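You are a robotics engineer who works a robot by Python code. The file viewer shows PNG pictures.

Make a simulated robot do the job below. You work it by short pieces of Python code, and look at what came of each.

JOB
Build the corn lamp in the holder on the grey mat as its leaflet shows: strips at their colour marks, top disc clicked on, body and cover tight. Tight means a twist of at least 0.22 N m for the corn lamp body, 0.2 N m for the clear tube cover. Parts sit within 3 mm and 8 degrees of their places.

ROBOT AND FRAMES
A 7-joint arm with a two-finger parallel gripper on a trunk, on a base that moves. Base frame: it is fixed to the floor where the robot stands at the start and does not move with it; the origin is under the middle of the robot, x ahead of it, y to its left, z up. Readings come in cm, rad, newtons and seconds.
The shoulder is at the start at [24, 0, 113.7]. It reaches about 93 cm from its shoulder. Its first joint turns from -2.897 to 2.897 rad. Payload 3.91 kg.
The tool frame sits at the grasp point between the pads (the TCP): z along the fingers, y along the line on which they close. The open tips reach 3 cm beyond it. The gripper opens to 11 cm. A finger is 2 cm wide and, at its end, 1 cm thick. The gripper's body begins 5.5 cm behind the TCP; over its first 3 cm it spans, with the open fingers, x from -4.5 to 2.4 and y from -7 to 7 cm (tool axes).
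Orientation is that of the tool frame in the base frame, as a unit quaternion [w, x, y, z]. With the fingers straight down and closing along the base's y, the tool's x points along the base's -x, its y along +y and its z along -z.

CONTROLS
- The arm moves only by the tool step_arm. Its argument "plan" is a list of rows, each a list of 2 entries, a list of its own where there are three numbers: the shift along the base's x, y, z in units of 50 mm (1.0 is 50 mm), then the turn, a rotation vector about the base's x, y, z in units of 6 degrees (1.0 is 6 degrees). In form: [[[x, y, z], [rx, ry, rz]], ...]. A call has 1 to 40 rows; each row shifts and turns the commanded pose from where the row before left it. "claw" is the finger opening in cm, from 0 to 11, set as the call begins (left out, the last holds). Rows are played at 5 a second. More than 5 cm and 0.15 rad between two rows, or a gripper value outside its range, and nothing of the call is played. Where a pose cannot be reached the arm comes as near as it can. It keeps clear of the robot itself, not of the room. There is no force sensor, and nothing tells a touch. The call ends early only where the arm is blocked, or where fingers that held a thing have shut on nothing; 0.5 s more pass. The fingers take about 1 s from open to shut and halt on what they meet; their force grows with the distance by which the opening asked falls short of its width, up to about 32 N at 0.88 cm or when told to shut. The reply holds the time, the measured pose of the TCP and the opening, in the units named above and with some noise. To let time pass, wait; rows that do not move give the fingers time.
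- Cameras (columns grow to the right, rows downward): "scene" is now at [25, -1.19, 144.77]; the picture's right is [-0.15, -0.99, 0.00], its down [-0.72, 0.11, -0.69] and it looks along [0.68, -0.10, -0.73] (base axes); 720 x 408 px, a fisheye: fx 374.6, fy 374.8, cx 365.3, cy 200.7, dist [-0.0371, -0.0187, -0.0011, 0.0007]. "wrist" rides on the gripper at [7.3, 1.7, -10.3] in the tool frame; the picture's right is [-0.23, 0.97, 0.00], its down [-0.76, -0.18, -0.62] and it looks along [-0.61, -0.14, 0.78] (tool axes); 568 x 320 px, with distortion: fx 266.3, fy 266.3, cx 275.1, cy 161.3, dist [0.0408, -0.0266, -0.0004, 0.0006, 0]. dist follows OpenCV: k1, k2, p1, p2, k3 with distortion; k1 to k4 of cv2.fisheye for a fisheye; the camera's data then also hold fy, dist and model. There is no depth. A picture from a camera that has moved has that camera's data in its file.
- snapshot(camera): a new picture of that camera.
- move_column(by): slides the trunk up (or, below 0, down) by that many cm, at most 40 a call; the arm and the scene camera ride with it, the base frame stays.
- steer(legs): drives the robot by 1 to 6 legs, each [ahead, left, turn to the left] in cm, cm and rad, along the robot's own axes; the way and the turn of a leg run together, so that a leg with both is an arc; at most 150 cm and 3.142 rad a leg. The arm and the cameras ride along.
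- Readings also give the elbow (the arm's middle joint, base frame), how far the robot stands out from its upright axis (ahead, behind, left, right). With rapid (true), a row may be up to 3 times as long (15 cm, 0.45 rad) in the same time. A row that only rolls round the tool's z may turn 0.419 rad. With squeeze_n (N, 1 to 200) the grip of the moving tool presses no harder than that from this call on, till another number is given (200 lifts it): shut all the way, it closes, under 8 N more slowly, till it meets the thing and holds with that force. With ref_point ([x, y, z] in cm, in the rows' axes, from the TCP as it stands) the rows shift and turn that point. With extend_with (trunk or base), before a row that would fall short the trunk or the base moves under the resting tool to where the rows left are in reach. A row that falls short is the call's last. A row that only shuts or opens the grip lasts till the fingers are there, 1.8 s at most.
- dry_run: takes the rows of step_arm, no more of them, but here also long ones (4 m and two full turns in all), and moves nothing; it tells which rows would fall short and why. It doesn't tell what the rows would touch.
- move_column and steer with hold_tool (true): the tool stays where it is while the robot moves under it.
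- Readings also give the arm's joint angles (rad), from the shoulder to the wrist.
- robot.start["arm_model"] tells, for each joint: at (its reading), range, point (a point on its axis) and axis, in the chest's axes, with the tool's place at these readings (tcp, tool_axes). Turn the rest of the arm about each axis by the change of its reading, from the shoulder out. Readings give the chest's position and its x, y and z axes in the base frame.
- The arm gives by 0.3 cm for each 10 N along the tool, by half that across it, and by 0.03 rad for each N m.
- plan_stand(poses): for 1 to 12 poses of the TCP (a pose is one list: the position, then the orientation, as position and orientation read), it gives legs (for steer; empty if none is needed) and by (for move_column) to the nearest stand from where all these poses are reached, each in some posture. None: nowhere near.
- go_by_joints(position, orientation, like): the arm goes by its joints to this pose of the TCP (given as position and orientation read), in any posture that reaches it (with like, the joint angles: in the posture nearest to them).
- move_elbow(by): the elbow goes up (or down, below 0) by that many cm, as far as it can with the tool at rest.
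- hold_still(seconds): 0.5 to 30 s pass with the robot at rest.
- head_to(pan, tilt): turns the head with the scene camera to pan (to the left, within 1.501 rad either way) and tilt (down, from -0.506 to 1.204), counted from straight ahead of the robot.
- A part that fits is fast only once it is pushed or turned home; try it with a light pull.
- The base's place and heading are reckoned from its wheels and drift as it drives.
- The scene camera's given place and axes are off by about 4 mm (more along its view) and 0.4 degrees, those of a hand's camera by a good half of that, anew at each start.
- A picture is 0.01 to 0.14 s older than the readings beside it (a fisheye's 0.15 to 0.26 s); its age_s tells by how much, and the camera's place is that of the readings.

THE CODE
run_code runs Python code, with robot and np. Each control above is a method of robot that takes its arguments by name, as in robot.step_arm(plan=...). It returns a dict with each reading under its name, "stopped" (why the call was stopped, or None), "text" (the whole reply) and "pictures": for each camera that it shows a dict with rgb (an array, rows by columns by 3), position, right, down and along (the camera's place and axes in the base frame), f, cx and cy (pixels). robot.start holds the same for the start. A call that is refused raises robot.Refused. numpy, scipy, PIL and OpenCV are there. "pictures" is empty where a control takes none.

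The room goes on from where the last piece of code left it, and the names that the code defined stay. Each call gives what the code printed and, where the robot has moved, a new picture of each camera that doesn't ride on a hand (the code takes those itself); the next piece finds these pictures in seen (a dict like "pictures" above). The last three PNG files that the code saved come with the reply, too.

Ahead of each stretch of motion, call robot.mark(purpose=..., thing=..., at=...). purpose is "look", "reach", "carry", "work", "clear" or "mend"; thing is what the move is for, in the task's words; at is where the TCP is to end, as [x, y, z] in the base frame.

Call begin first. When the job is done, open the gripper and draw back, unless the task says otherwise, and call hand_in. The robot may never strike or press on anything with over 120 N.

Request:
begin()

```text
The code runs in /workdir/runs/start0.
t: 0.0
position: [42.82, -24.17, 113.14]
orientation: [0.0, 0.0, 1.0, 0.0]
opening: 10.98
joint angles: [-0.389, 1.963, 1.093, 2.279, 0.965, 1.644, 1.131]
elbow: [55.47, 9.38, 128.97]
trunk travel left (down, up): [-65.2, 3.1]
robot x, y, heading: [-0.02, -0.37, 0.002]
stands out: [63.1, 34.0, 34.0, 34.0]
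chest position: [13.86, -0.08, 113.82]
chest axes: [[1.0, 0.0, 0.0], [0.0, 1.0, 0.0], [0.0, 0.0, 1.0]]
head pan, tilt: [-0.148, 0.813]
at 0 s; pictures: scene
```

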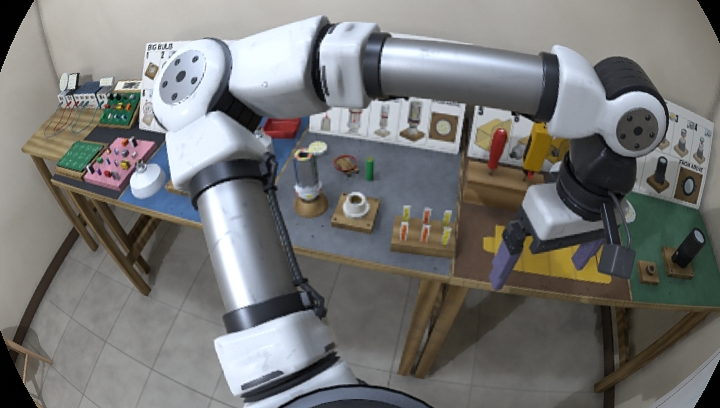

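```python
import cv2, json
from PIL import Image
s=robot.start
for k,v in s.items():
    if k!='pictures': print(k,':',v)
def save(rgb,name,box=None,scale=1):
    im=rgb
    if box: im=im[box[1]:box[3],box[0]:box[2]]
    im=cv2.resize(np.ascontiguousarray(im),None,fx=scale,fy=scale,interpolation=cv2.INTER_CUBIC)
    Image.fromarray(im).save(name)
p=s['pictures']['scene']
print({k:v for k,v in p.items() if k!='rgb'})
save(p['rgb'],'a.png',(270,90,490,290),5)
w=robot.snapshot(camera='wrist')
print(w['text'])
pw=w['pictures']['wrist']
print({k:v for k,v in pw.items() if k!='rgb'})
save(pw['rgb'],'b.png',None,2)
```

```text
stopped : None
text : t: 0.0
position: [42.82, -24.17, 113.14]
orientation: [0.0, 0.0, 1.0, 0.0]
opening: 10.98
joint angles: [-0.389, 1.963, 1.093, 2.279, 0.965, 1.644, 1.131]
elbow: [55.47, 9.38, 128.97]
trunk travel left (down, up): [-65.2, 3.1]
robot x, y, heading: [-0.02, -0.37, 0.002]
stands out: [63.1, 34.0, 34.0, 34.0]
chest position: [13.86, -0.08, 113.82]
chest axes: [[1.0, 0.0, 0.0], [0.0, 1.0, 0.0], [0.0, 0.0, 1.0]]
head pan, tilt: [-0.148, 0.813]
t : 0.0
position : [42.82, -24.17, 113.14]
orientation : [0.0, 0.0, 1.0, 0.0]
opening : 10.98
joint angles : [-0.389, 1.963, 1.093, 2.279, 0.965, 1.644, 1.131]
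elbow : [55.47, 9.38, 128.97]
trunk travel left (down, up) : [-65.2, 3.1]
robot x, y, heading : [-0.02, -0.37, 0.002]
stands out : [63.1, 34.0, 34.0, 34.0]
chest position : [13.86, -0.08, 113.82]
chest axes : [[1.0, 0.0, 0.0], [0.0, 1.0, 0.0], [0.0, 0.0, 1.0]]
head pan, tilt : [-0.148, 0.813]
arm_model : {'at': [-0.38938, 1.96384, 1.09258, 2.2801, 0.96534, 1.64393, 1.13115], 'range': [[-2.86234, 2.86234], [-1.15192, 2.16421], [-2.56563, 2.56563], [0.03491, 2.56563], [-2.86234, 2.86234], [-2.00713, 2.00713], [-3.00197, 3.00197]], 'point': [[10.0, 0.0, 10.0], [10.0, 0.0, 0.0], [19.23, 3.79, 4.14], [41.38, 9.49, 15.29], [39.18, -2.01, 18.13], [28.78, -24.1, 19.92], [28.78, -24.1, 12.92]], 'axis': [[0.0, 0.0, -1.0], [0.3796, -0.9251, 0.0], [0.8546, 0.3507, 0.383], [0.4893, -0.2966, -0.8201], [-0.4246, -0.9024, 0.0731], [0.9049, -0.4257, -0.0001], [-0.0001, 0.0001, -1.0]], 'slides': [False, False, False, False, False, False, False], 'tcp': [28.78, -24.1, -0.58], 'tool_axes': [[-1.0, 0.0001, 0.0001], [0.0001, 1.0, 0.0001], [-0.0001, 0.0001, -1.0]]}
{'position': array([ 25.  ,  -1.19, 144.77]), 'right': array([-0.1474, -0.9891,  0.    ]), 'down': array([-0.7185,  0.1071, -0.6872]), 'along': array([ 0.6797, -0.1013, -0.7265]), 'f': 374.6, 'cx': 365.3, 'cy': 200.7, 'fy': 374.8, 'dist': array([-0.0371, -0.0187, -0.0011,  0.0007]), 'model': 'fisheye', 'age_s': 0.221}
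taken
{'position': array([ 35.52, -22.4 , 123.57]), 'right': array([2.268e-01, 9.739e-01, 4.000e-04]), 'down': array([ 0.7615, -0.1776,  0.6234]), 'along': array([ 0.6072, -0.141 , -0.782 ]), 'f': 266.3, 'cx': 275.1, 'cy': 161.3, 'fy': 266.3, 'dist': array([ 0.0408, -0.0266, -0.0004,  0.0006,  0.    ]), 'model': 'radial', 'age_s': 0.046}
at 0 s; pictures: a.png, b.png
```

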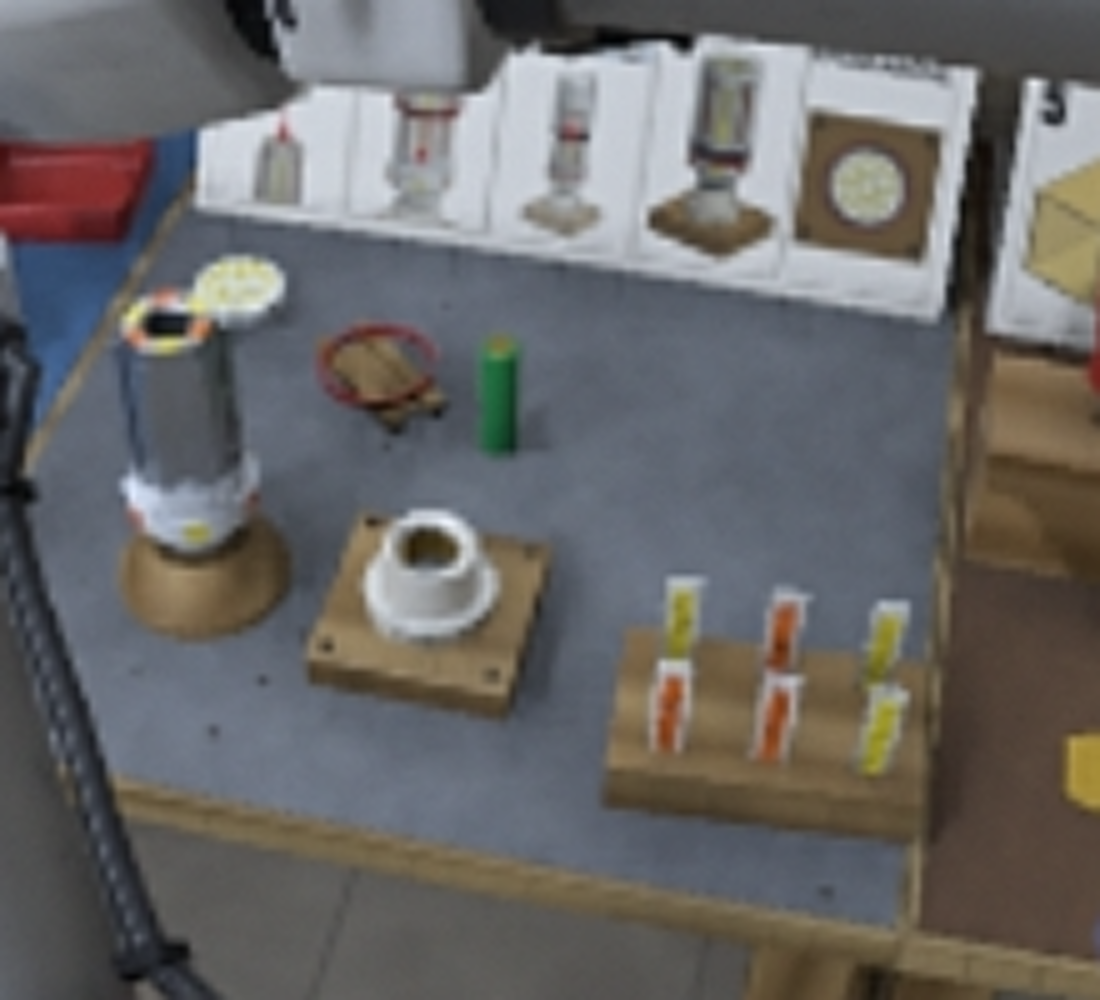

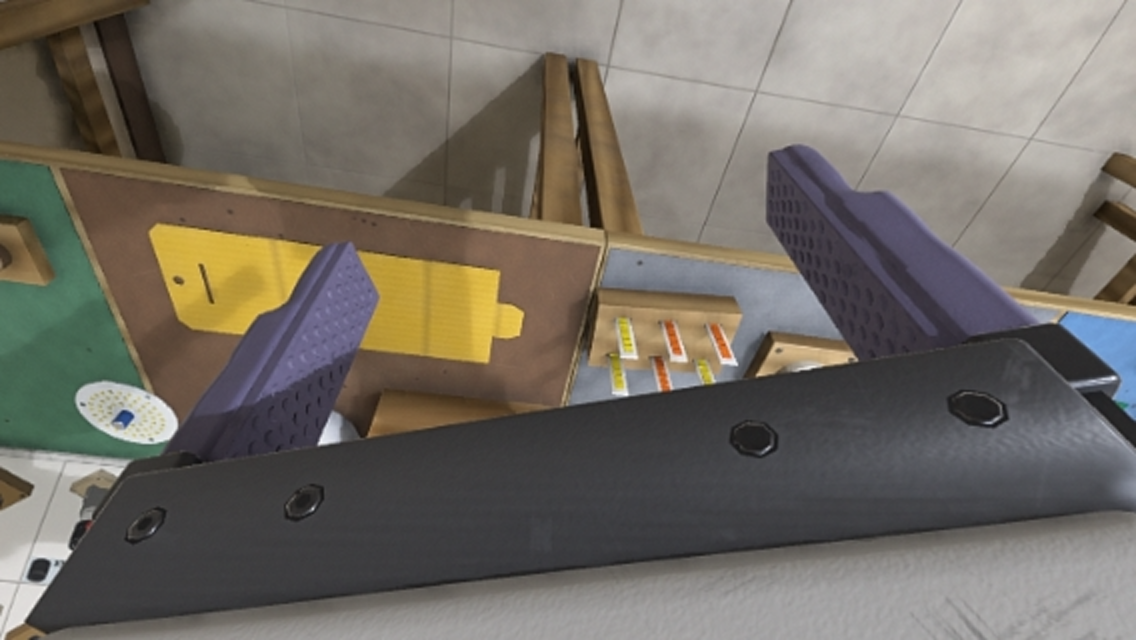

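```python
from scipy.spatial.transform import Rotation as Rot
def KK(p): return np.array([[p['f'],0,p['cx']],[0,p.get('fy',p['f']),p['cy']],[0,0,1.]])
def RR(p): return np.array([p['right'],p['down'],p['along']]).T
def ray(p,u,v):
    pt=np.array([[[u,v]]],float)
    if p.get('model')=='fisheye': n=cv2.fisheye.undistortPoints(pt,KK(p),np.array(p['dist'],float))[0,0]
    else: n=cv2.undistortPoints(pt,KK(p),np.array(p['dist'],float))[0,0]
    d=RR(p)@np.array([n[0],n[1],1.]); return np.array(p['position'],float),d/np.linalg.norm(d)
def proj(p,P):
    P=np.atleast_2d(np.array(P,float)); c=(P-p['position'])@RR(p)
    if p.get('model')=='fisheye': uv=cv2.fisheye.projectPoints(c[None],np.zeros(3),np.zeros(3),KK(p),np.array(p['dist'],float))[0][0]
    else: uv=cv2.projectPoints(c,np.zeros(3),np.zeros(3),KK(p),np.array(p['dist'],float))[0][:,0]
    return uv
def onz(p,u,v,z):
    o,d=ray(p,u,v); return o+d*(z-o[2])/d[2]
def tri(obs):
    A=np.zeros((3,3));b=np.zeros(3);rs=[]
    for p,u,v in obs:
        o,d=ray(p,u,v);M=np.eye(3)-np.outer(d,d);A+=M;b+=M@o;rs.append((o,d))
    X=np.linalg.solve(A,b)
    return X.round(2),[round(float(np.linalg.norm(np.cross(X-o,d))),2) for o,d in rs]
np.set_printoptions(precision=3,suppress=True,linewidth=160)
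S0=p;W0=pw
c=lambda x,y:((x+.5)/5-.5+270,(y+.5)/5-.5+90)
h=lambda x,y:((x+.5)/2-.5,(y+.5)/2-.5)
print('mat spot',tri([(S0,*c(826,890)),(W0,*h(640,263))]))
print('mat corner',tri([(S0,*c(897,926)),(W0,*h(611,249))]))
print('strip top',tri([(S0,*c(886,688)),(W0,*h(628,358))]))
print('strip top',tri([(S0,*c(781,677)),(W0,*h(678,361))]))
print('strip top',tri([(S0,*c(674,662)),(W0,*h(727,365))]))
print('strip bot',tri([(S0,*c(875,773)),(W0,*h(624,318))]))
print('screw',tri([(S0,*c(492,675)),(W0,*h(779,350))]))
save(W0['rgb'],'b.png',(270,110,450,210),6)
```

```text
mat spot (array([ 61.98, -20.46,  83.71]), [0.25, 0.25])
mat corner (array([ 59.69, -22.7 ,  84.09]), [0.18, 0.18])
strip top (array([ 66.35, -22.95,  90.64]), [0.14, 0.14])
strip top (array([ 67.26, -18.96,  91.  ]), [0.12, 0.12])
strip top (array([ 68.51, -15.07,  91.12]), [0.12, 0.12])
strip bot (array([ 64.9 , -22.69,  87.16]), [0.17, 0.17])
screw (array([73.52, -8.95, 85.4 ]), [0.19, 0.19])
at 0 s; pictures: b.png
```

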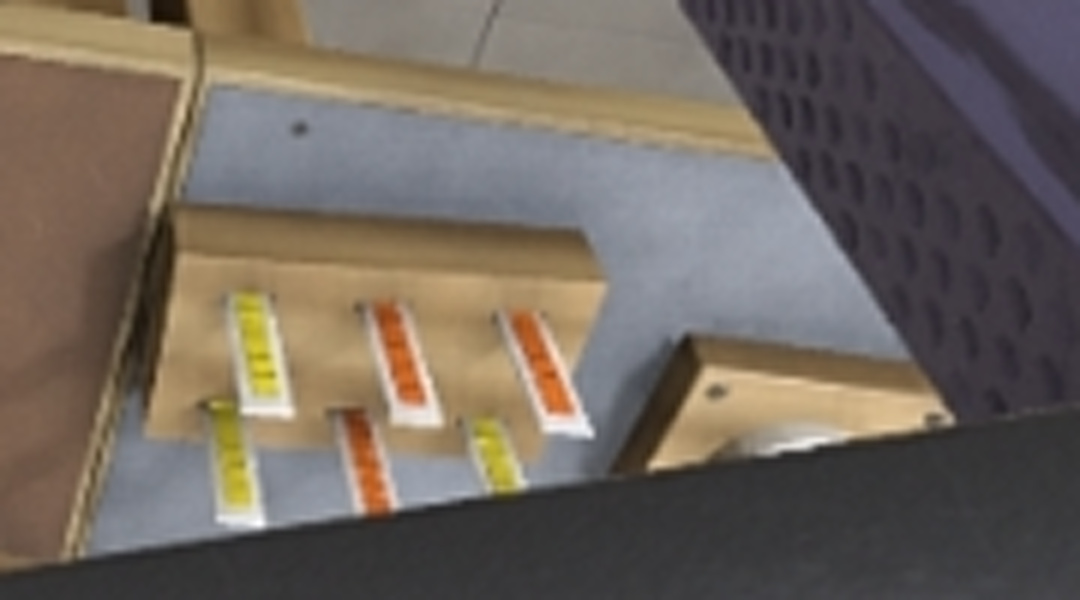

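```python
def snap(cam,n=1):
    ims=[]
    for i in range(n):
        q=robot.snapshot(camera=cam)['pictures'][cam]; ims.append(q)
    r=dict(ims[-1]); r['rgb']=np.mean([q['rgb'].astype(float) for q in ims],0).round().astype(np.uint8)
    for k in ['position','right','down','along']: r[k]=np.mean([q[k] for q in ims],0)
    return r
import time
t=time.time(); S0=snap('scene',8); print(time.time()-t)
for n,xy,z in [('edgeL',(130,790),84),('edgeR',(897,926),84),('stand',(205,575),84),('bodytop',(168,320),100),('holder',(430,545),89),('disc',(240,282),86),('cover ring',(378,367),86),('green',(498,448),84),('leafL',(197,208),84),('leafR',(940,320),84)]:
    print(n,onz(S0,*c(*xy),z))
save(S0['rgb'],'a.png',(300,90,480,160),7)
save(S0['rgb'],'b.png',(280,125,400,240),9)
```

```text
3.4112331867218018
edgeL [70.982  6.268 84.   ]
edgeR [ 59.95 -22.78  84.  ]
stand [82.47   2.571 84.   ]
bodytop [ 80.815   2.432 100.   ]
holder [78.061 -7.077 89.   ]
disc [100.73   -0.195  86.   ]
cover ring [93.003 -6.449 86.   ]
green [ 88.636 -11.606  84.   ]
leafL [110.45    1.898  84.   ]
leafR [ 95.079 -36.08   84.   ]
at 0 s; pictures: a.png, b.png
```

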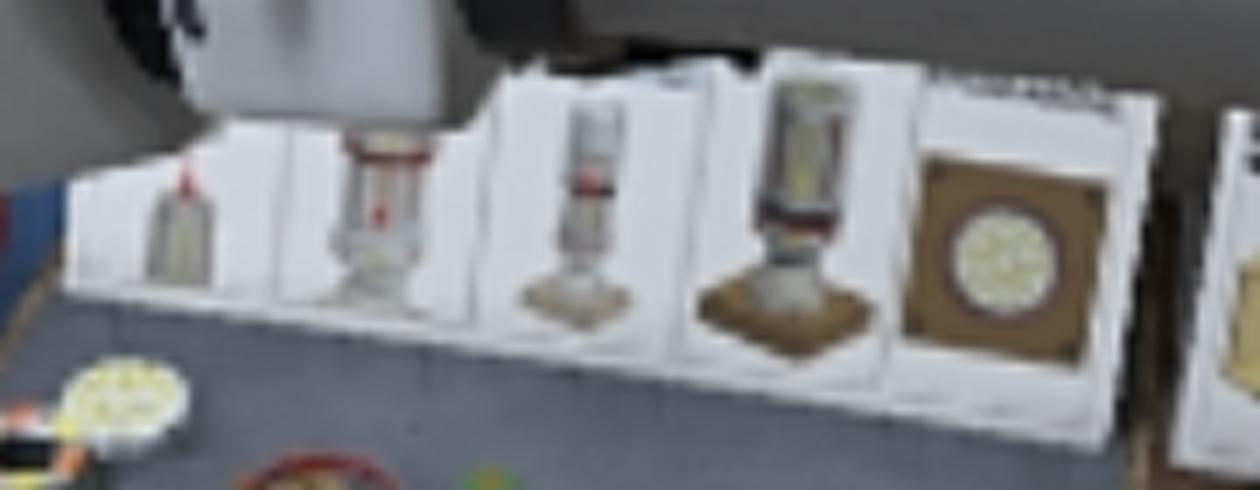

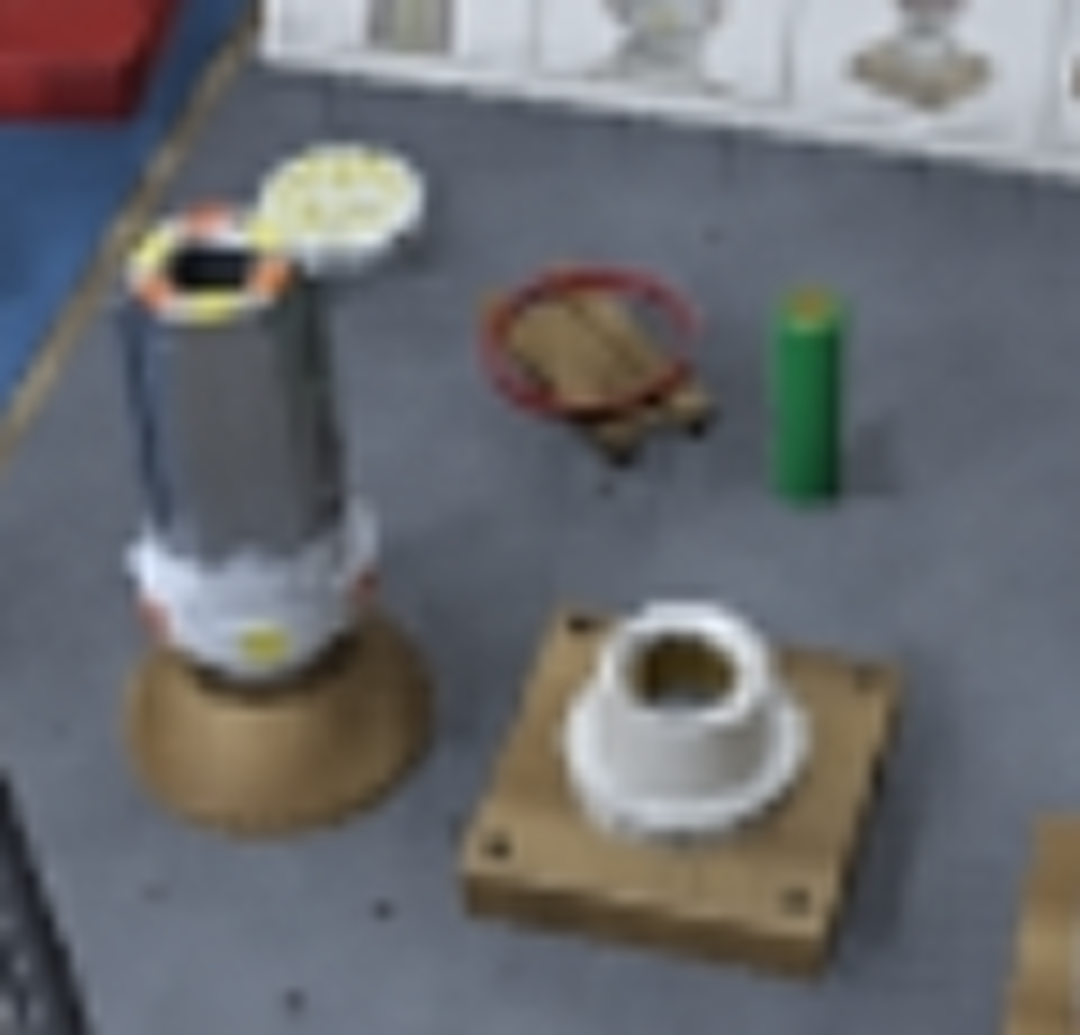

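```python
th=-0.365
N=np.array([np.cos(th),np.sin(th),0]);L=np.array([-np.sin(th),np.cos(th),0]);Z=np.array([0,0,1.])
B=14*N+20*L
at=B+42.8*N-23.9*L+113.1*Z
robot.mark(purpose='reach',thing='corn lamp parts on the grey mat',at=at.round(1).tolist())
# arc leg: body-frame way whose arc ends at B
a=th
Mx=np.array([[np.sin(a)/a,-(1-np.cos(a))/a],[(1-np.cos(a))/a,np.sin(a)/a]])
leg=np.linalg.solve(Mx,B[:2]-np.array([0,-0.37]));print(B,leg)
r=robot.steer(legs=[[float(leg[0]),float(leg[1]),th]]);print(r['text'])
r=robot.head_to(pan=0.0,tilt=0.85);print(r['text'])
S1=snap('scene',6)
save(S1['rgb'],'a.png',(200,60,520,320),4)
```

```text
[20.217 13.685  0.   ] [17.427 17.588]
t: 2.1
position: [51.4, -23.83, 113.15]
orientation: [0.0, 0.188, 0.982, 0.0]
opening: 10.98
joint angles: [-0.389, 1.963, 1.093, 2.279, 0.965, 1.644, 1.131]
elbow: [75.66, 2.77, 129.0]
trunk travel left (down, up): [-65.2, 3.1]
robot x, y, heading: [20.7, 14.17, -0.377]
stands out: [63.1, 34.0, 34.0, 34.0]
chest position: [33.58, 9.08, 113.78]
chest axes: [[0.929, -0.3701, 0.0004], [0.3701, 0.929, 0.0002], [-0.0004, -0.0001, 1.0]]
head pan, tilt: [-0.148, 0.813]
t: 3.2
position: [51.46, -23.91, 113.08]
orientation: [0.0, 0.188, 0.982, 0.0]
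opening: 10.98
joint angles: [-0.389, 1.963, 1.093, 2.279, 0.965, 1.644, 1.131]
elbow: [75.66, 2.77, 129.0]
trunk travel left (down, up): [-65.2, 3.1]
robot x, y, heading: [20.74, 14.2, -0.377]
stands out: [63.1, 34.0, 34.0, 34.0]
chest position: [33.68, 9.13, 113.75]
chest axes: [[0.9289, -0.3702, 0.0], [0.3702, 0.9289, 0.0], [0.0, 0.0, 1.0]]
head pan, tilt: [0.002, 0.85]
at 3 s; pictures: scene, a.png
```

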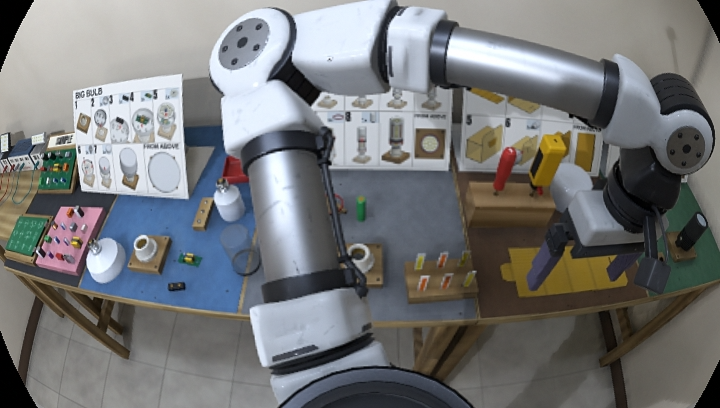

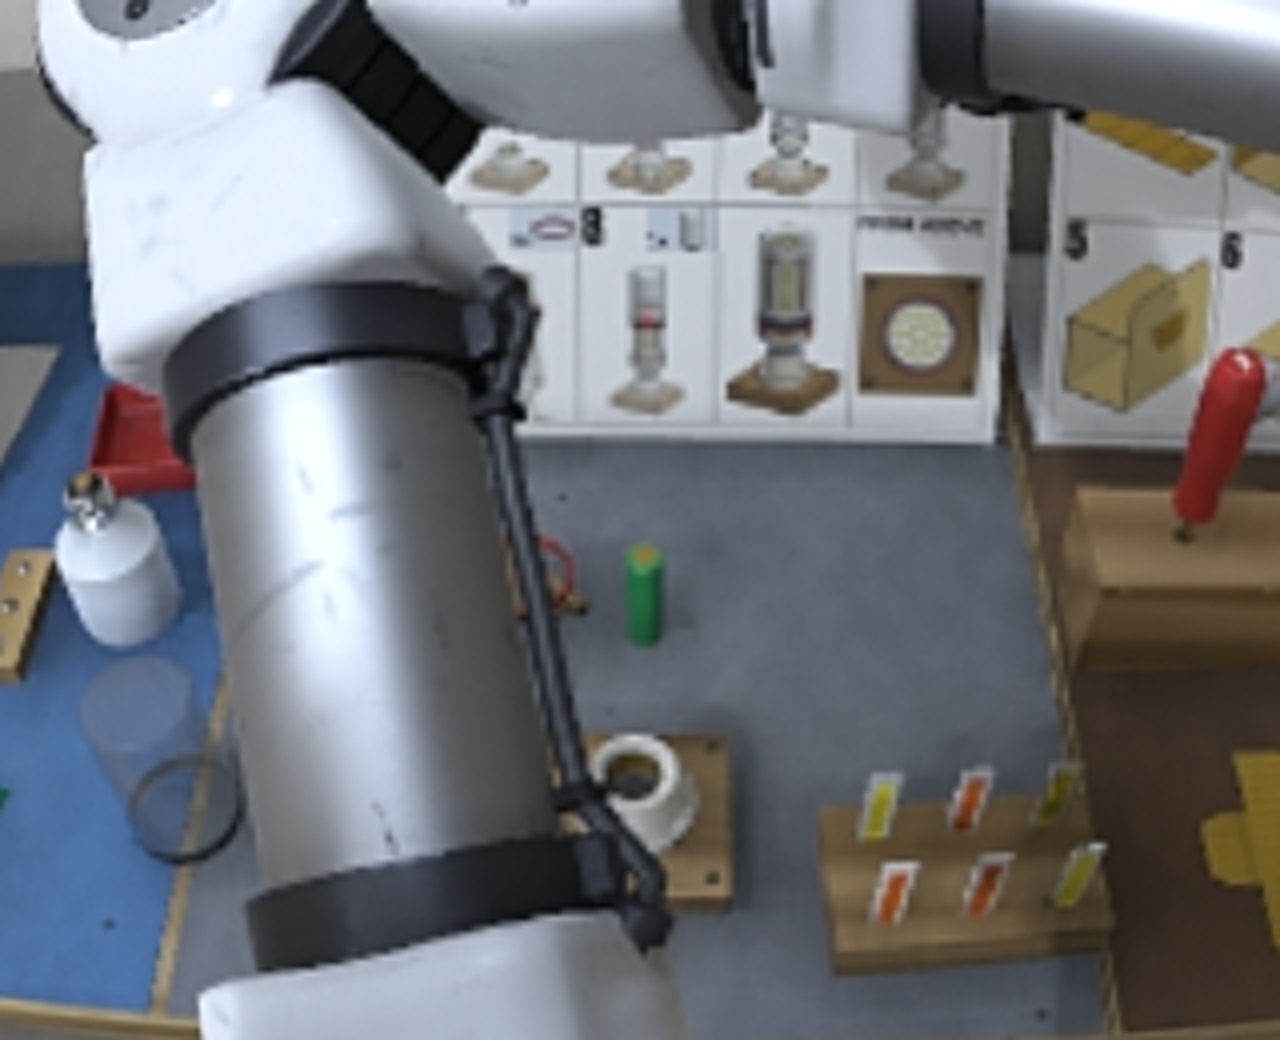

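```python
TH=-0.379
RW=Rot.from_euler('z',TH).as_matrix()   # work->base
def toW(p):
    q=dict(p)
    for k in ['position','right','down','along']: q[k]=RW.T@np.array(p[k],float)
    U,_,Vt=np.linalg.svd(np.array([q['right'],q['down'],q['along']]));M=U@Vt
    q['right'],q['down'],q['along']=M
    return q
def shot(cam,n=4): return toW(snap(cam,n))
def q2R(q): return Rot.from_quat([q[1],q[2],q[3],q[0]]).as_matrix()
def R2q(R): q=Rot.from_matrix(R).as_quat(); return [float(q[3]),float(q[0]),float(q[1]),float(q[2])]
def poseW(r): return RW.T@np.array(r['position']),RW.T@q2R(r['orientation'])
RD=np.diag([-1.,1,-1])
def Rz(d): return Rot.from_euler('z',d,degrees=True).as_matrix()
def Ry(d): return Rot.from_euler('y',d,degrees=True).as_matrix()
def Rx(d): return Rot.from_euler('x',d,degrees=True).as_matrix()
def ori(yaw=0,tilt=0): return Rz(yaw)@Ry(-tilt)@RD   # tilt>0: fingers point away from the camera side
def yawof(R): return np.degrees(np.arctan2(-R[0,1],R[1,1]))
AM=robot.start['arm_model']
def FK(q,full=False):
    T=np.eye(4);pts=[];axs=[]
    for i in range(7):
        a=np.array(AM['axis'][i]);a/=np.linalg.norm(a);p0=np.array(AM['point'][i])
        pts.append(T[:3,:3]@p0+T[:3,3]);axs.append(T[:3,:3]@a)
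        R=Rot.from_rotvec(a*(q[i]-AM['at'][i])).as_matrix();E=np.eye(4);E[:3,:3]=R;E[:3,3]=p0-R@p0;T=T@E
    P=T[:3,:3]@np.array(AM['tcp'])+T[:3,3];R=T[:3,:3]@np.array(AM['tool_axes']).T
    return (P,R,np.array(pts),np.array(axs)) if full else (P,R)
last=r
CP,CR=poseW(r);print(CP,yawof(CR))
CH=RW.T@np.array(r['chest position']);print('chest',CH,FK(r['joint angles'])[0]+CH)
def rows_from(path,P0,R0):
    rows=[]
    for P,R in path:
        d=RW@(np.array(P)-P0)/5;w=RW@Rot.from_matrix(R@R0.T).as_rotvec()/np.radians(6)
        rows.append([[float(x) for x in d],[float(x) for x in w]]);P0=np.array(P,float);R0=R
    return rows
def seg(P0,R0,P1,R1,v=3.5,w=0.135,n=None,yaw=None):
    P1=np.array(P1,float)
    if yaw is None: yaw=0
    rv=Rot.from_matrix(Rz(-yaw)@R1@R0.T).as_rotvec()
    ang=np.linalg.norm(rv+np.array([0,0,np.radians(yaw)]))
    if n is None: n=int(max(1,np.ceil(np.linalg.norm(P1-P0)/v-1e-6),np.ceil(ang/w-1e-6)))
    return [(P0+(P1-P0)*k/n,Rz(yaw*k/n)@Rot.from_rotvec(rv*k/n).as_matrix()@R0) for k in range(1,n+1)]
def report(r):
    P,R=poseW(r)
    e=np.degrees(Rot.from_matrix(R@CR.T).as_rotvec())
    print('t',r['t'],'P',P.round(2),'err',(P-CP).round(2),'yaw %.1f'%yawof(R),'rerr',e.round(2),'open',r['opening'],'q',r['joint angles'],'elb',(RW.T@np.array(r['elbow'])).round(1),'STOP:' if r['stopped'] else '',r['stopped'] or '')
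def play(path,**kw):
    global CP,CR,last
    for i in range(0,len(path),40):
        part=path[i:i+40]
        r=robot.step_arm(plan=rows_from(part,CP,CR),**kw);last=r
        CP,CR=np.array(part[-1][0],float),part[-1][1]
        report(r)
        if r['stopped']: print(r['text']);break
    return r
def go(P,R=None,v=3.5,w=0.135,n=None,yaw=None,**kw):
    return play(seg(CP,CR,P,CR if R is None else R,v,w,n,yaw),**kw)
def dry(path): return robot.dry_run(plan=rows_from(path,CP,CR))
def mark(pu,thing,P): robot.mark(purpose=pu,thing=thing,at=[round(float(x),1) for x in RW@np.array(P,float)])
S0w,W0w,S1w=toW(S0),toW(W0),toW(S1)
c1=lambda x,y:((x+.5)/4-.5+200,(y+.5)/4-.5+60)
c9=lambda x,y:((x+.5)/9-.5+280,(y+.5)/9-.5+125)
print('green top',tri([(S0w,*c9(810,303)),(S1w,*c1(645,552))]))
print('holder top',tri([(S0w,*c9(685,662)),(S1w,*c1(635,770))]))
print('screw',tri([(S0w,*c9(795,898)),(S1w,*c1(712,877))]))
print('spot',tri([(S0w,*c(826,890)),(S1w,*c1(1041,1014))]))
print('cover',onz(S1w,*c1(186,808),84.5),'stand',onz(S0w,*c9(280,715),84))
print(S1w['position'])
d=dry(seg(CP,CR,[74,32,118],ori(0)));print(d)
```

```text
[ 56.655  -3.173 113.08 ] 0.039279543055872564
chest [ 27.912  20.943 113.75 ] [ 56.706  -3.176 113.174]
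green top (array([87.02, 21.95, 90.31]), [0.15, 0.15])
holder top (array([75.32, 22.27, 89.04]), [0.08, 0.08])
screw (array([71.73, 18.84, 85.75]), [0.08, 0.08])
spot (array([65.46,  3.99, 83.64]), [0.03, 0.03])
cover [75.681 44.185 84.5  ] stand [75.845 32.948 84.   ]
[ 38.827  20.942 144.48 ]
{'stopped': None, 'text': 'every row is in reach', 'every row is in reach': '', 'pictures': {}}
at 3 s; pictures: scene
```

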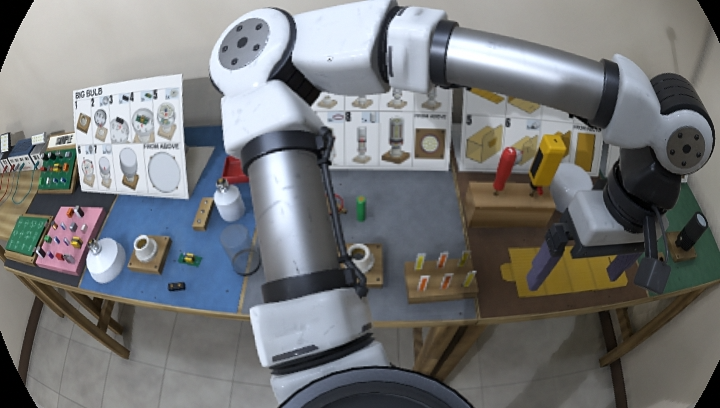

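```python
T=[74,31,123]
mark('reach','corn lamp body',T)
go(T,ori(0),v=4)
S2=shot('scene',10);W2=shot('wrist',4)
save(S2['rgb'],'a.png',(250,45,470,180),6)
save(S2['rgb'],'b.png',(200,150,490,330),4.5)
save(W2['rgb'],'c.png',None,2)
```

```text
t 5.9 P [ 74.01  31.04 123.02] err [0.01 0.04 0.02] yaw -0.1 rerr [ 0.    0.   -0.07] open 10.98 q [-1.332, 1.946, 1.0, 1.89, 0.995, 1.941, 2.36] elb [ 48.6  52.1 128.6]
at 6 s; pictures: scene, a.png, b.png, c.png
```

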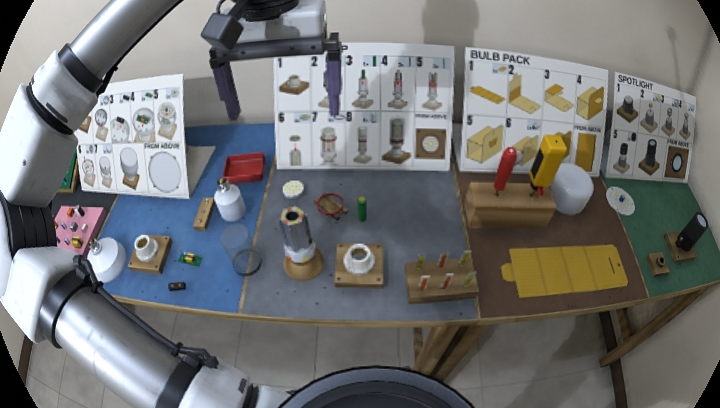

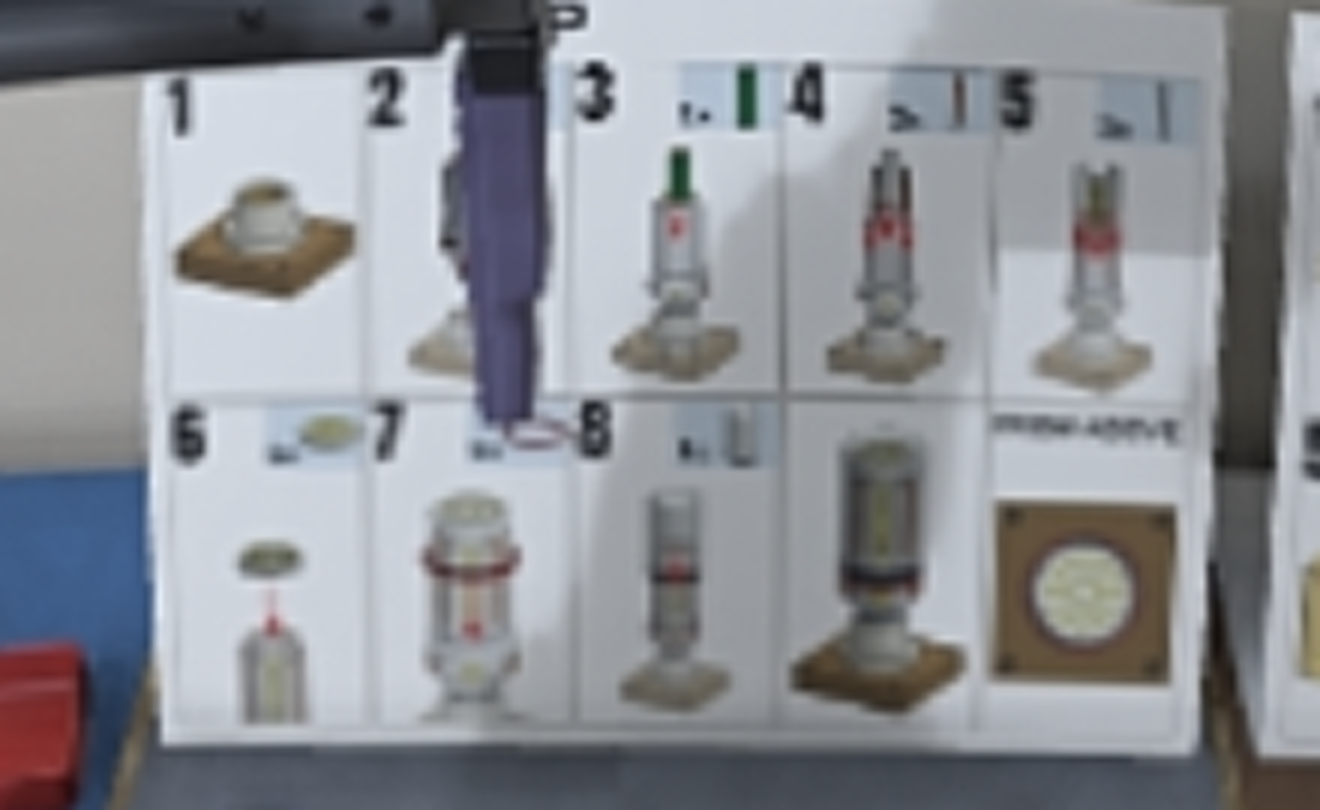

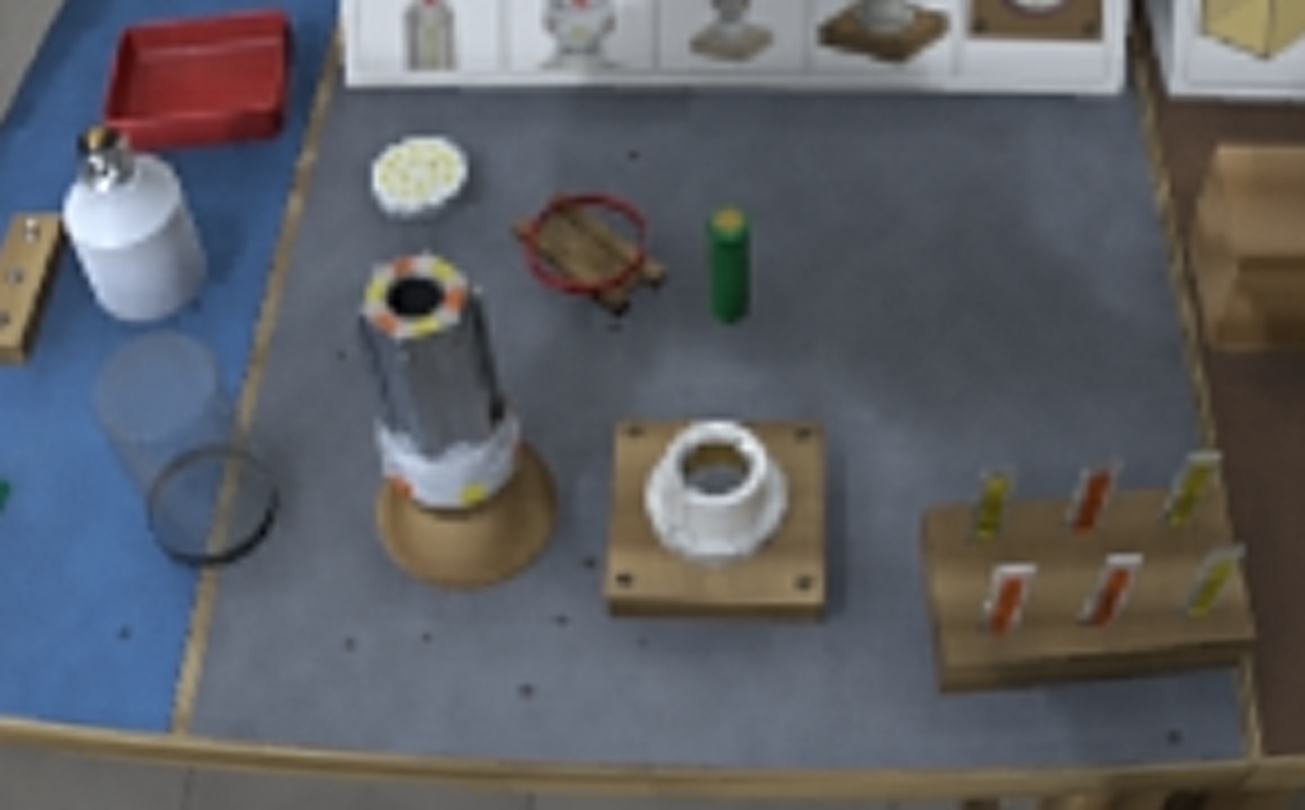

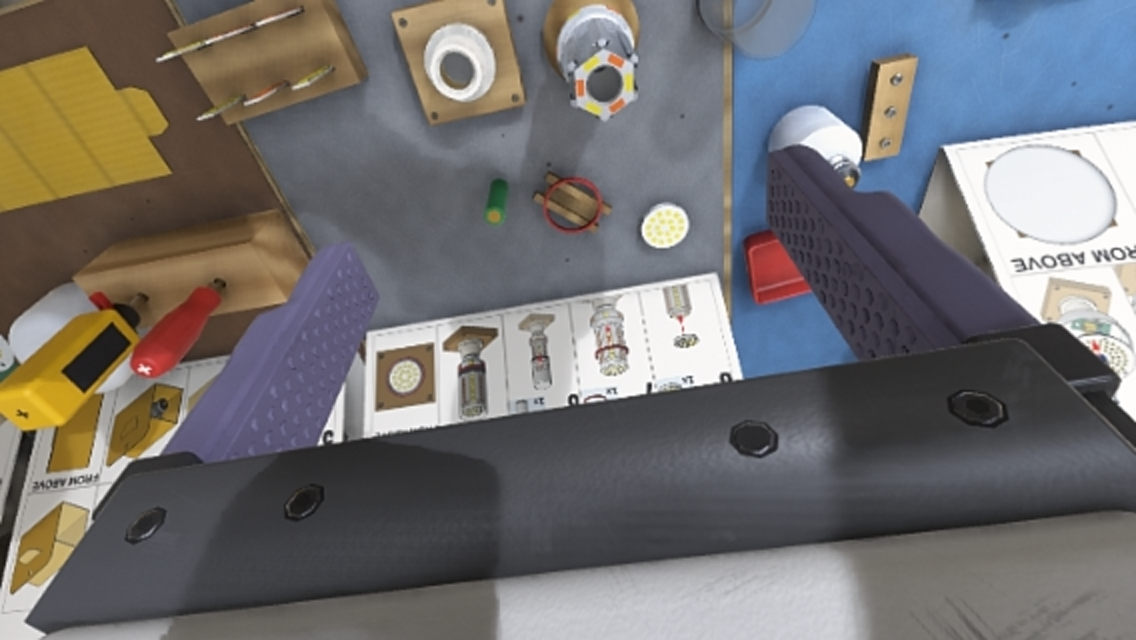

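```python
W2=shot('wrist',12)
save(W2['rgb'],'a.png',(190,0,330,70),9)
save(W2['rgb'][::-1,::-1],'b.png',(568-380,320-225,568-175,320-130),7)
save(W2['rgb'],'c.png',(235,75,355,130),10)
```

```text
at 6 s; pictures: a.png, b.png, c.png
```

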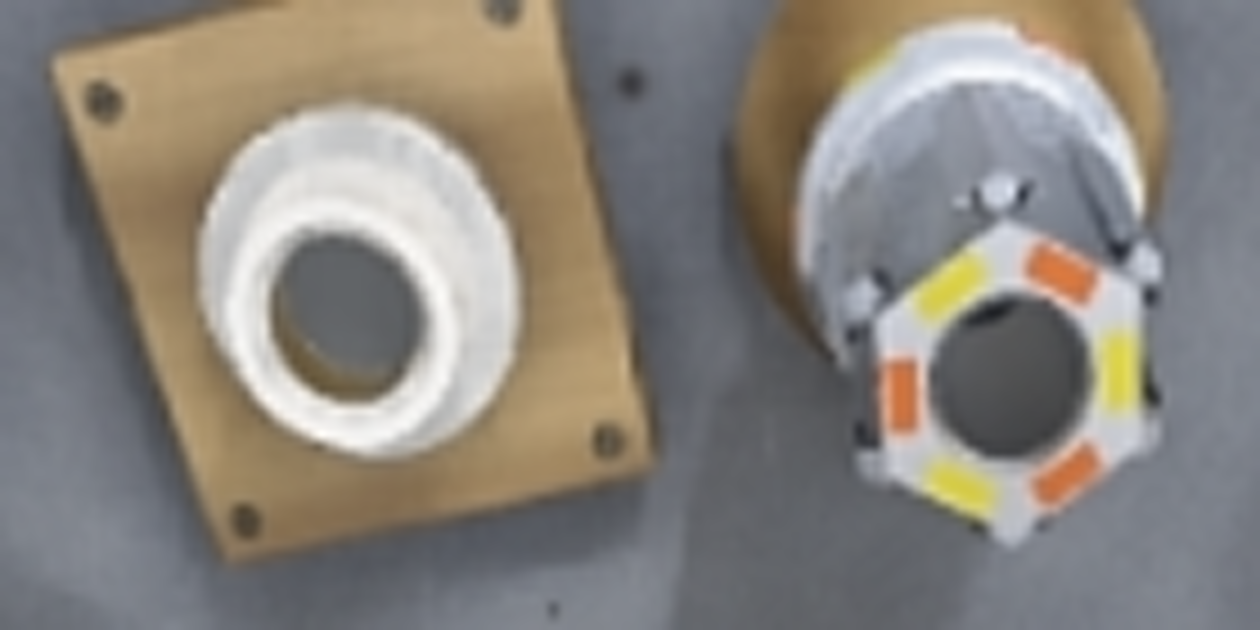

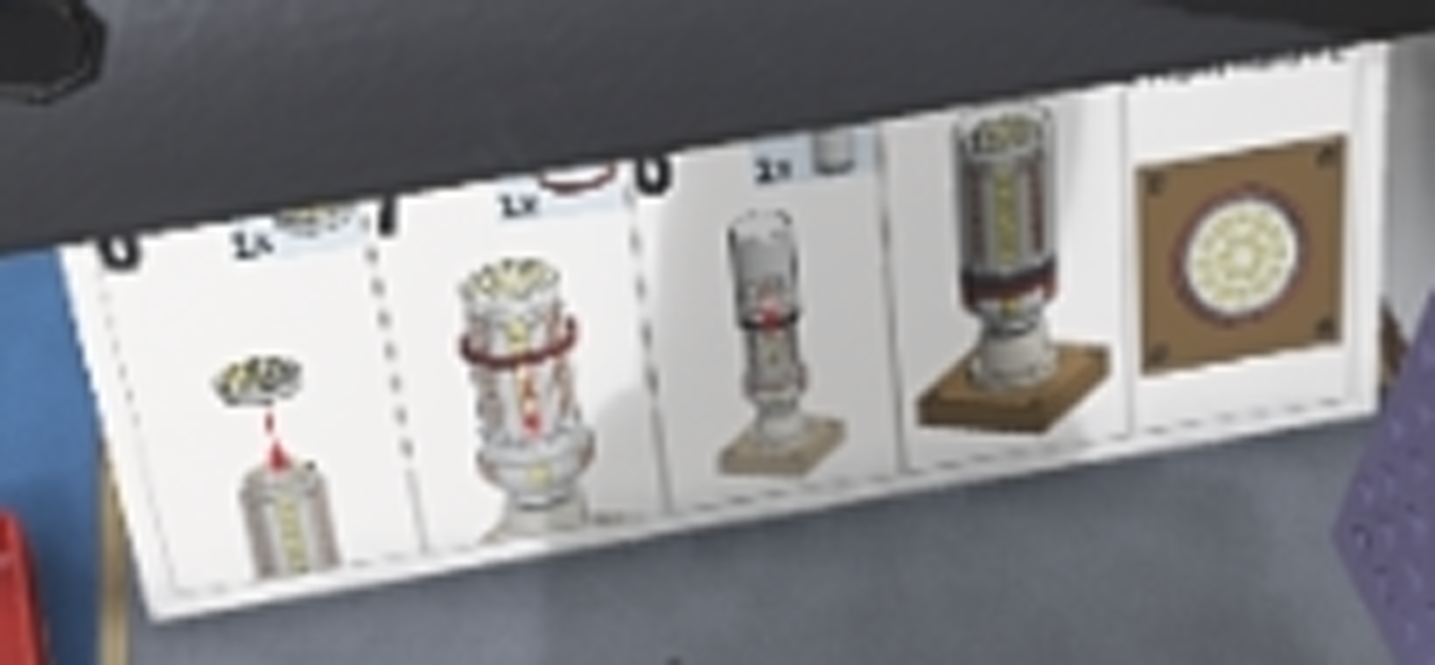

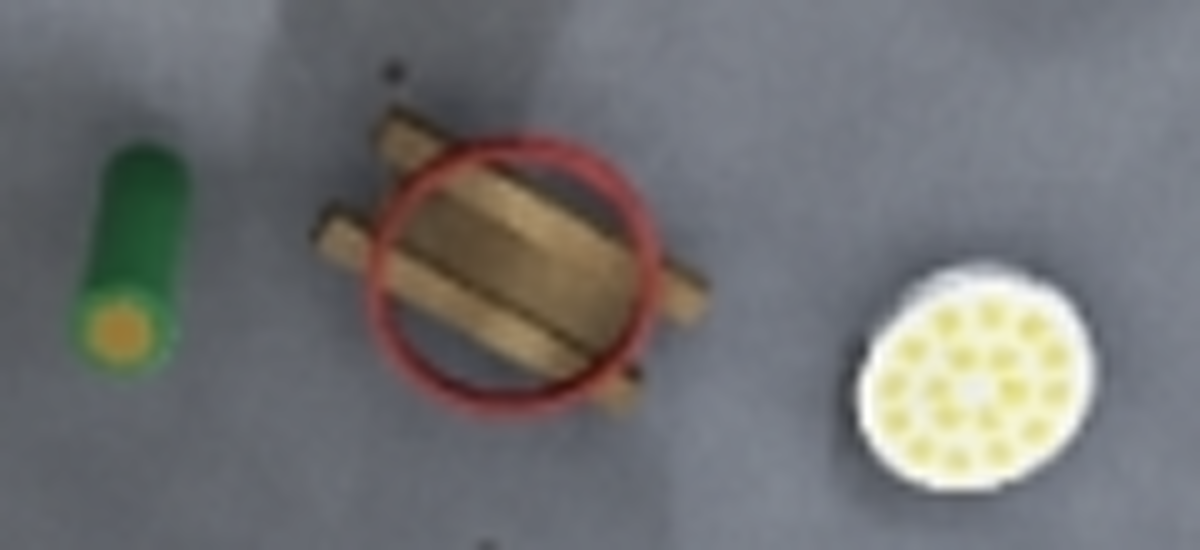

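```python
def ortho(p,cx,cy,z,half=4,res=0.01,grid=1.0):
    # top view: up = +N(x), left = +L(y)
    n=int(2*half/res);g=half-(np.arange(n)+.5)*res
    X,Y=np.meshgrid(cx+g,cy+g,indexing='ij')
    uv=proj(p,np.stack([X.ravel(),Y.ravel(),np.full(X.size,z)],1)).reshape(n,n,2).astype(np.float32)
    im=cv2.remap(p['rgb'],uv[...,0],uv[...,1],cv2.INTER_CUBIC)
    if grid:
        ov=im.copy()
        for x in np.arange(np.ceil((cx-half)/grid)*grid,cx+half,grid):
            i=int((cx+half-x)/res);cv2.line(ov,(0,i),(n,i),(0,255,255),1);cv2.putText(im,'%.1f'%x,(2,i-2),0,0.45,(255,0,255),1);cv2.putText(ov,'%.1f'%x,(2,i-2),0,0.45,(255,0,255),1)
        for y in np.arange(np.ceil((cy-half)/grid)*grid,cy+half,grid):
            j=int((cy+half-y)/res);cv2.line(ov,(j,0),(j,n),(0,255,255),1);cv2.putText(im,'%.1f'%y,(j+2,12),0,0.45,(255,0,255),1);cv2.putText(ov,'%.1f'%y,(j+2,12),0,0.45,(255,0,255),1)
        im=cv2.addWeighted(im,0.7,ov,0.3,0)
    return im
def score(rgb,kind):
    f=rgb.astype(float)
    if kind=='dark': return -f.mean(2)
    if kind=='bright': return f.mean(2)
    if kind=='col': return f[...,0]-f[...,2]
    if kind=='red': return f[...,0]-f[...,1]
def blob(p,u,v,kind='dark',r=3,fr=0.35):
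    s=score(p['rgb'],kind);H,Wd=s.shape
    for it in range(5):
        yy,xx=np.mgrid[max(0,int(v-r-1)):min(H,int(v+r+2)),max(0,int(u-r-1)):min(Wd,int(u+r+2))]
        m=(xx-u)**2+(yy-v)**2<=r*r;a=s[yy,xx];lo=np.percentile(a[m],30);hi=a[m].max()
        w=np.clip(a-(lo+fr*(hi-lo)),0,None)*m
        u,v=(w*xx).sum()/w.sum(),(w*yy).sum()/w.sum()
    return u,v
def un(box,s): return lambda x,y:((x+.5)/s-.5+box[0],(y+.5)/s-.5+box[1])
a9=un((190,0),9);b45=un((200,150),4.5);c10=un((235,75),10)
pairs={'sNR':(b45(803,582),a9(103,101),'dark'),'sFR':(b45(802,433),a9(245,521),'dark'),'sFL':(b45(634,432),a9(608,440),'dark'),
'm1':(b45(589,562),a9(630,81),'dark'),'m2':(b45(616,327),c10(394,72),'dark'),'m3':(b45(632,155),h(567,260),'dark'),
'gtop':(b45(729,218),c10(123,332),'col'),
'yNR':(b45(425,326),a9(950,287),'col'),'oNL':(b45(385,322),a9(1062,273),'col'),'yL':(b45(375,292),a9(1121,372),'col'),'oFL':(b45(402,266),a9(1066,476),'col'),'yFR':(b45(441,268),a9(961,488),'col'),'oR':(b45(455,298),a9(902,396),'col')}
PT={}
for k,(s_,w_,kind) in pairs.items():
    us=blob(S2,*s_,kind,3.2);uw=blob(W2,*w_,kind,5 if kind=='col' else 3.5)
    X,e=tri([(S2,*us),(W2,*uw)]);PT[k]=X;print(k,X,e,'wrist only',onz(W2,*uw,X[2]))
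print(np.mean([PT[k] for k in ['yNR','oNL','yL','oFL','yFR','oR']],0))
Image.fromarray(np.hstack([ortho(W2,75.5,33,98.7,3.5),ortho(W2,75.5,22.3,89,3.5)])).save('a.png')
save(S2['rgb'],'b.png',(268,198,332,288),12)
```

```text
sNR [72.08 18.92 84.79] [0.34, 0.34] wrist only [71.92  19.237 84.79 ]
sFR [79.45 18.8  84.86] [0.34, 0.34] wrist only [79.262 19.111 84.86 ]
sFL [79.64 26.07 84.73] [0.36, 0.36] wrist only [79.462 26.397 84.73 ]
m1 [74.2  27.91 82.73] [0.37, 0.37] wrist only [74.044 28.249 82.73 ]
m2 [88.05 27.37 82.46] [0.52, 0.52] wrist only [87.771 27.84  82.46 ]
m3 [98.03 26.97 82.58] [0.3, 0.3] wrist only [97.828 27.229 82.58 ]
gtop [88.17 22.   88.74] [0.3, 0.3] wrist only [87.977 22.265 88.74 ]
yNR [75.42 32.84 97.45] [0.34, 0.34] wrist only [75.284 33.152 97.45 ]
oNL [75.62 34.31 97.42] [0.38, 0.38] wrist only [75.475 34.659 97.42 ]
yL [77.03 34.92 97.39] [0.37, 0.37] wrist only [76.886 35.265 97.39 ]
oFL [78.28 34.04 97.32] [0.33, 0.33] wrist only [78.143 34.342 97.32 ]
yFR [78.07 32.51 97.39] [0.34, 0.34] wrist only [77.929 32.818 97.39 ]
oR [76.65 31.91 97.43] [0.35, 0.35] wrist only [76.502 32.23  97.43 ]
[76.845 33.422 97.4  ]
at 6 s; pictures: a.png, b.png
```

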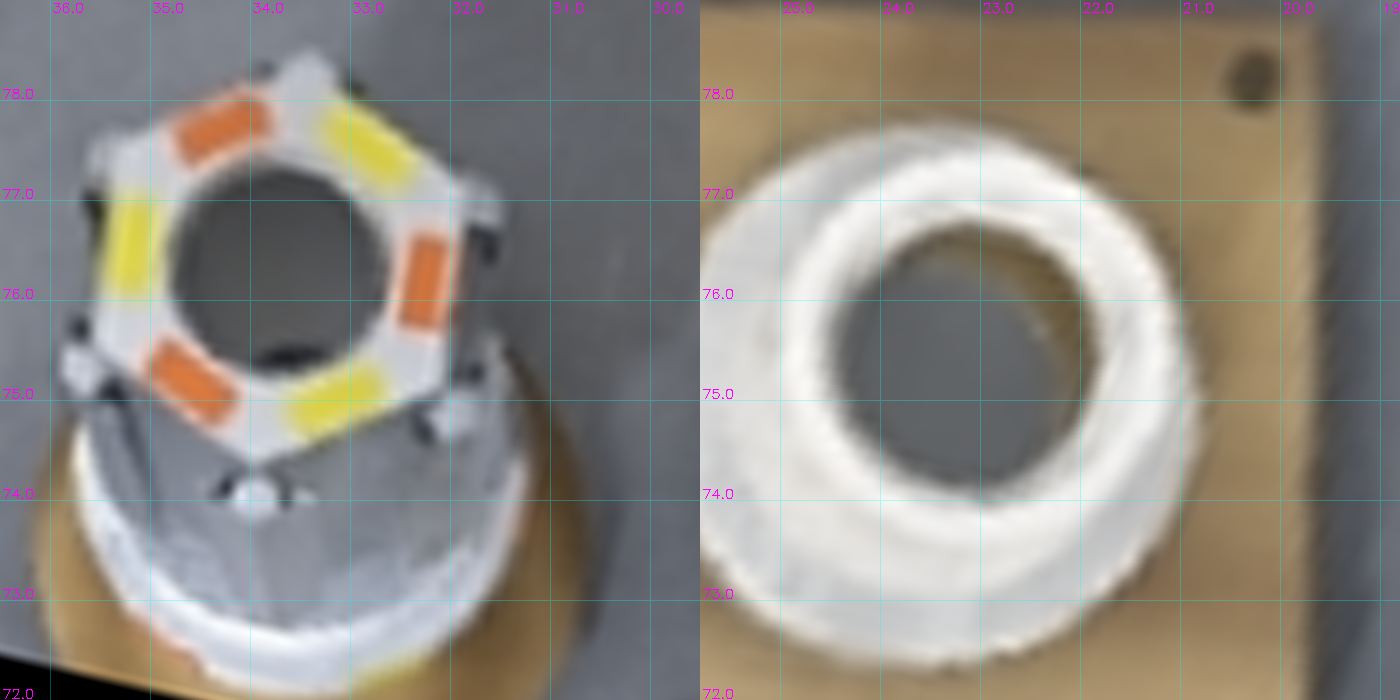

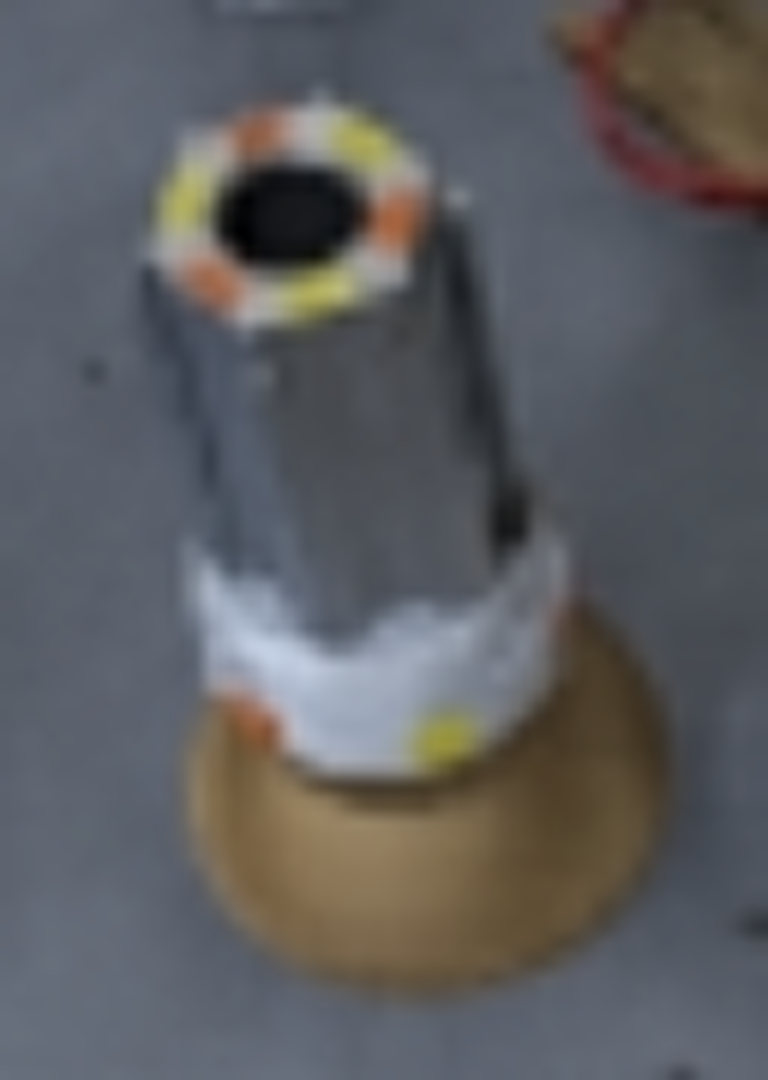

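```python
A=np.array([75.8,32.6,112.]);Bp=np.array([76.7,33.7,104.5])
p1=seg(CP,CR,A,ori(175),yaw=175,w=0.145);p2=seg(A,ori(175),Bp,ori(293.2),yaw=118.2,w=0.145)
print(dry(p1+p2)['text'])
mark('reach','corn lamp body',[76.7,33.7,96.5])
play(p1)
W3=shot('wrist',12);S3=shot('scene',8)
save(W3['rgb'],'a.png',None,2.4)
save(S3['rgb'],'b.png',(250,45,470,180),6)
```

```text
every row is in reach
t 10.6 P [ 75.91  32.62 112.09] err [0.11 0.02 0.09] yaw 174.9 rerr [-0.15  0.21 -0.11] open 10.98 q [-1.415, 1.948, 1.269, 2.03, 1.096, 1.655, -0.604] elb [ 46.2  53.1 128.1]
at 11 s; pictures: scene, a.png, b.png
```

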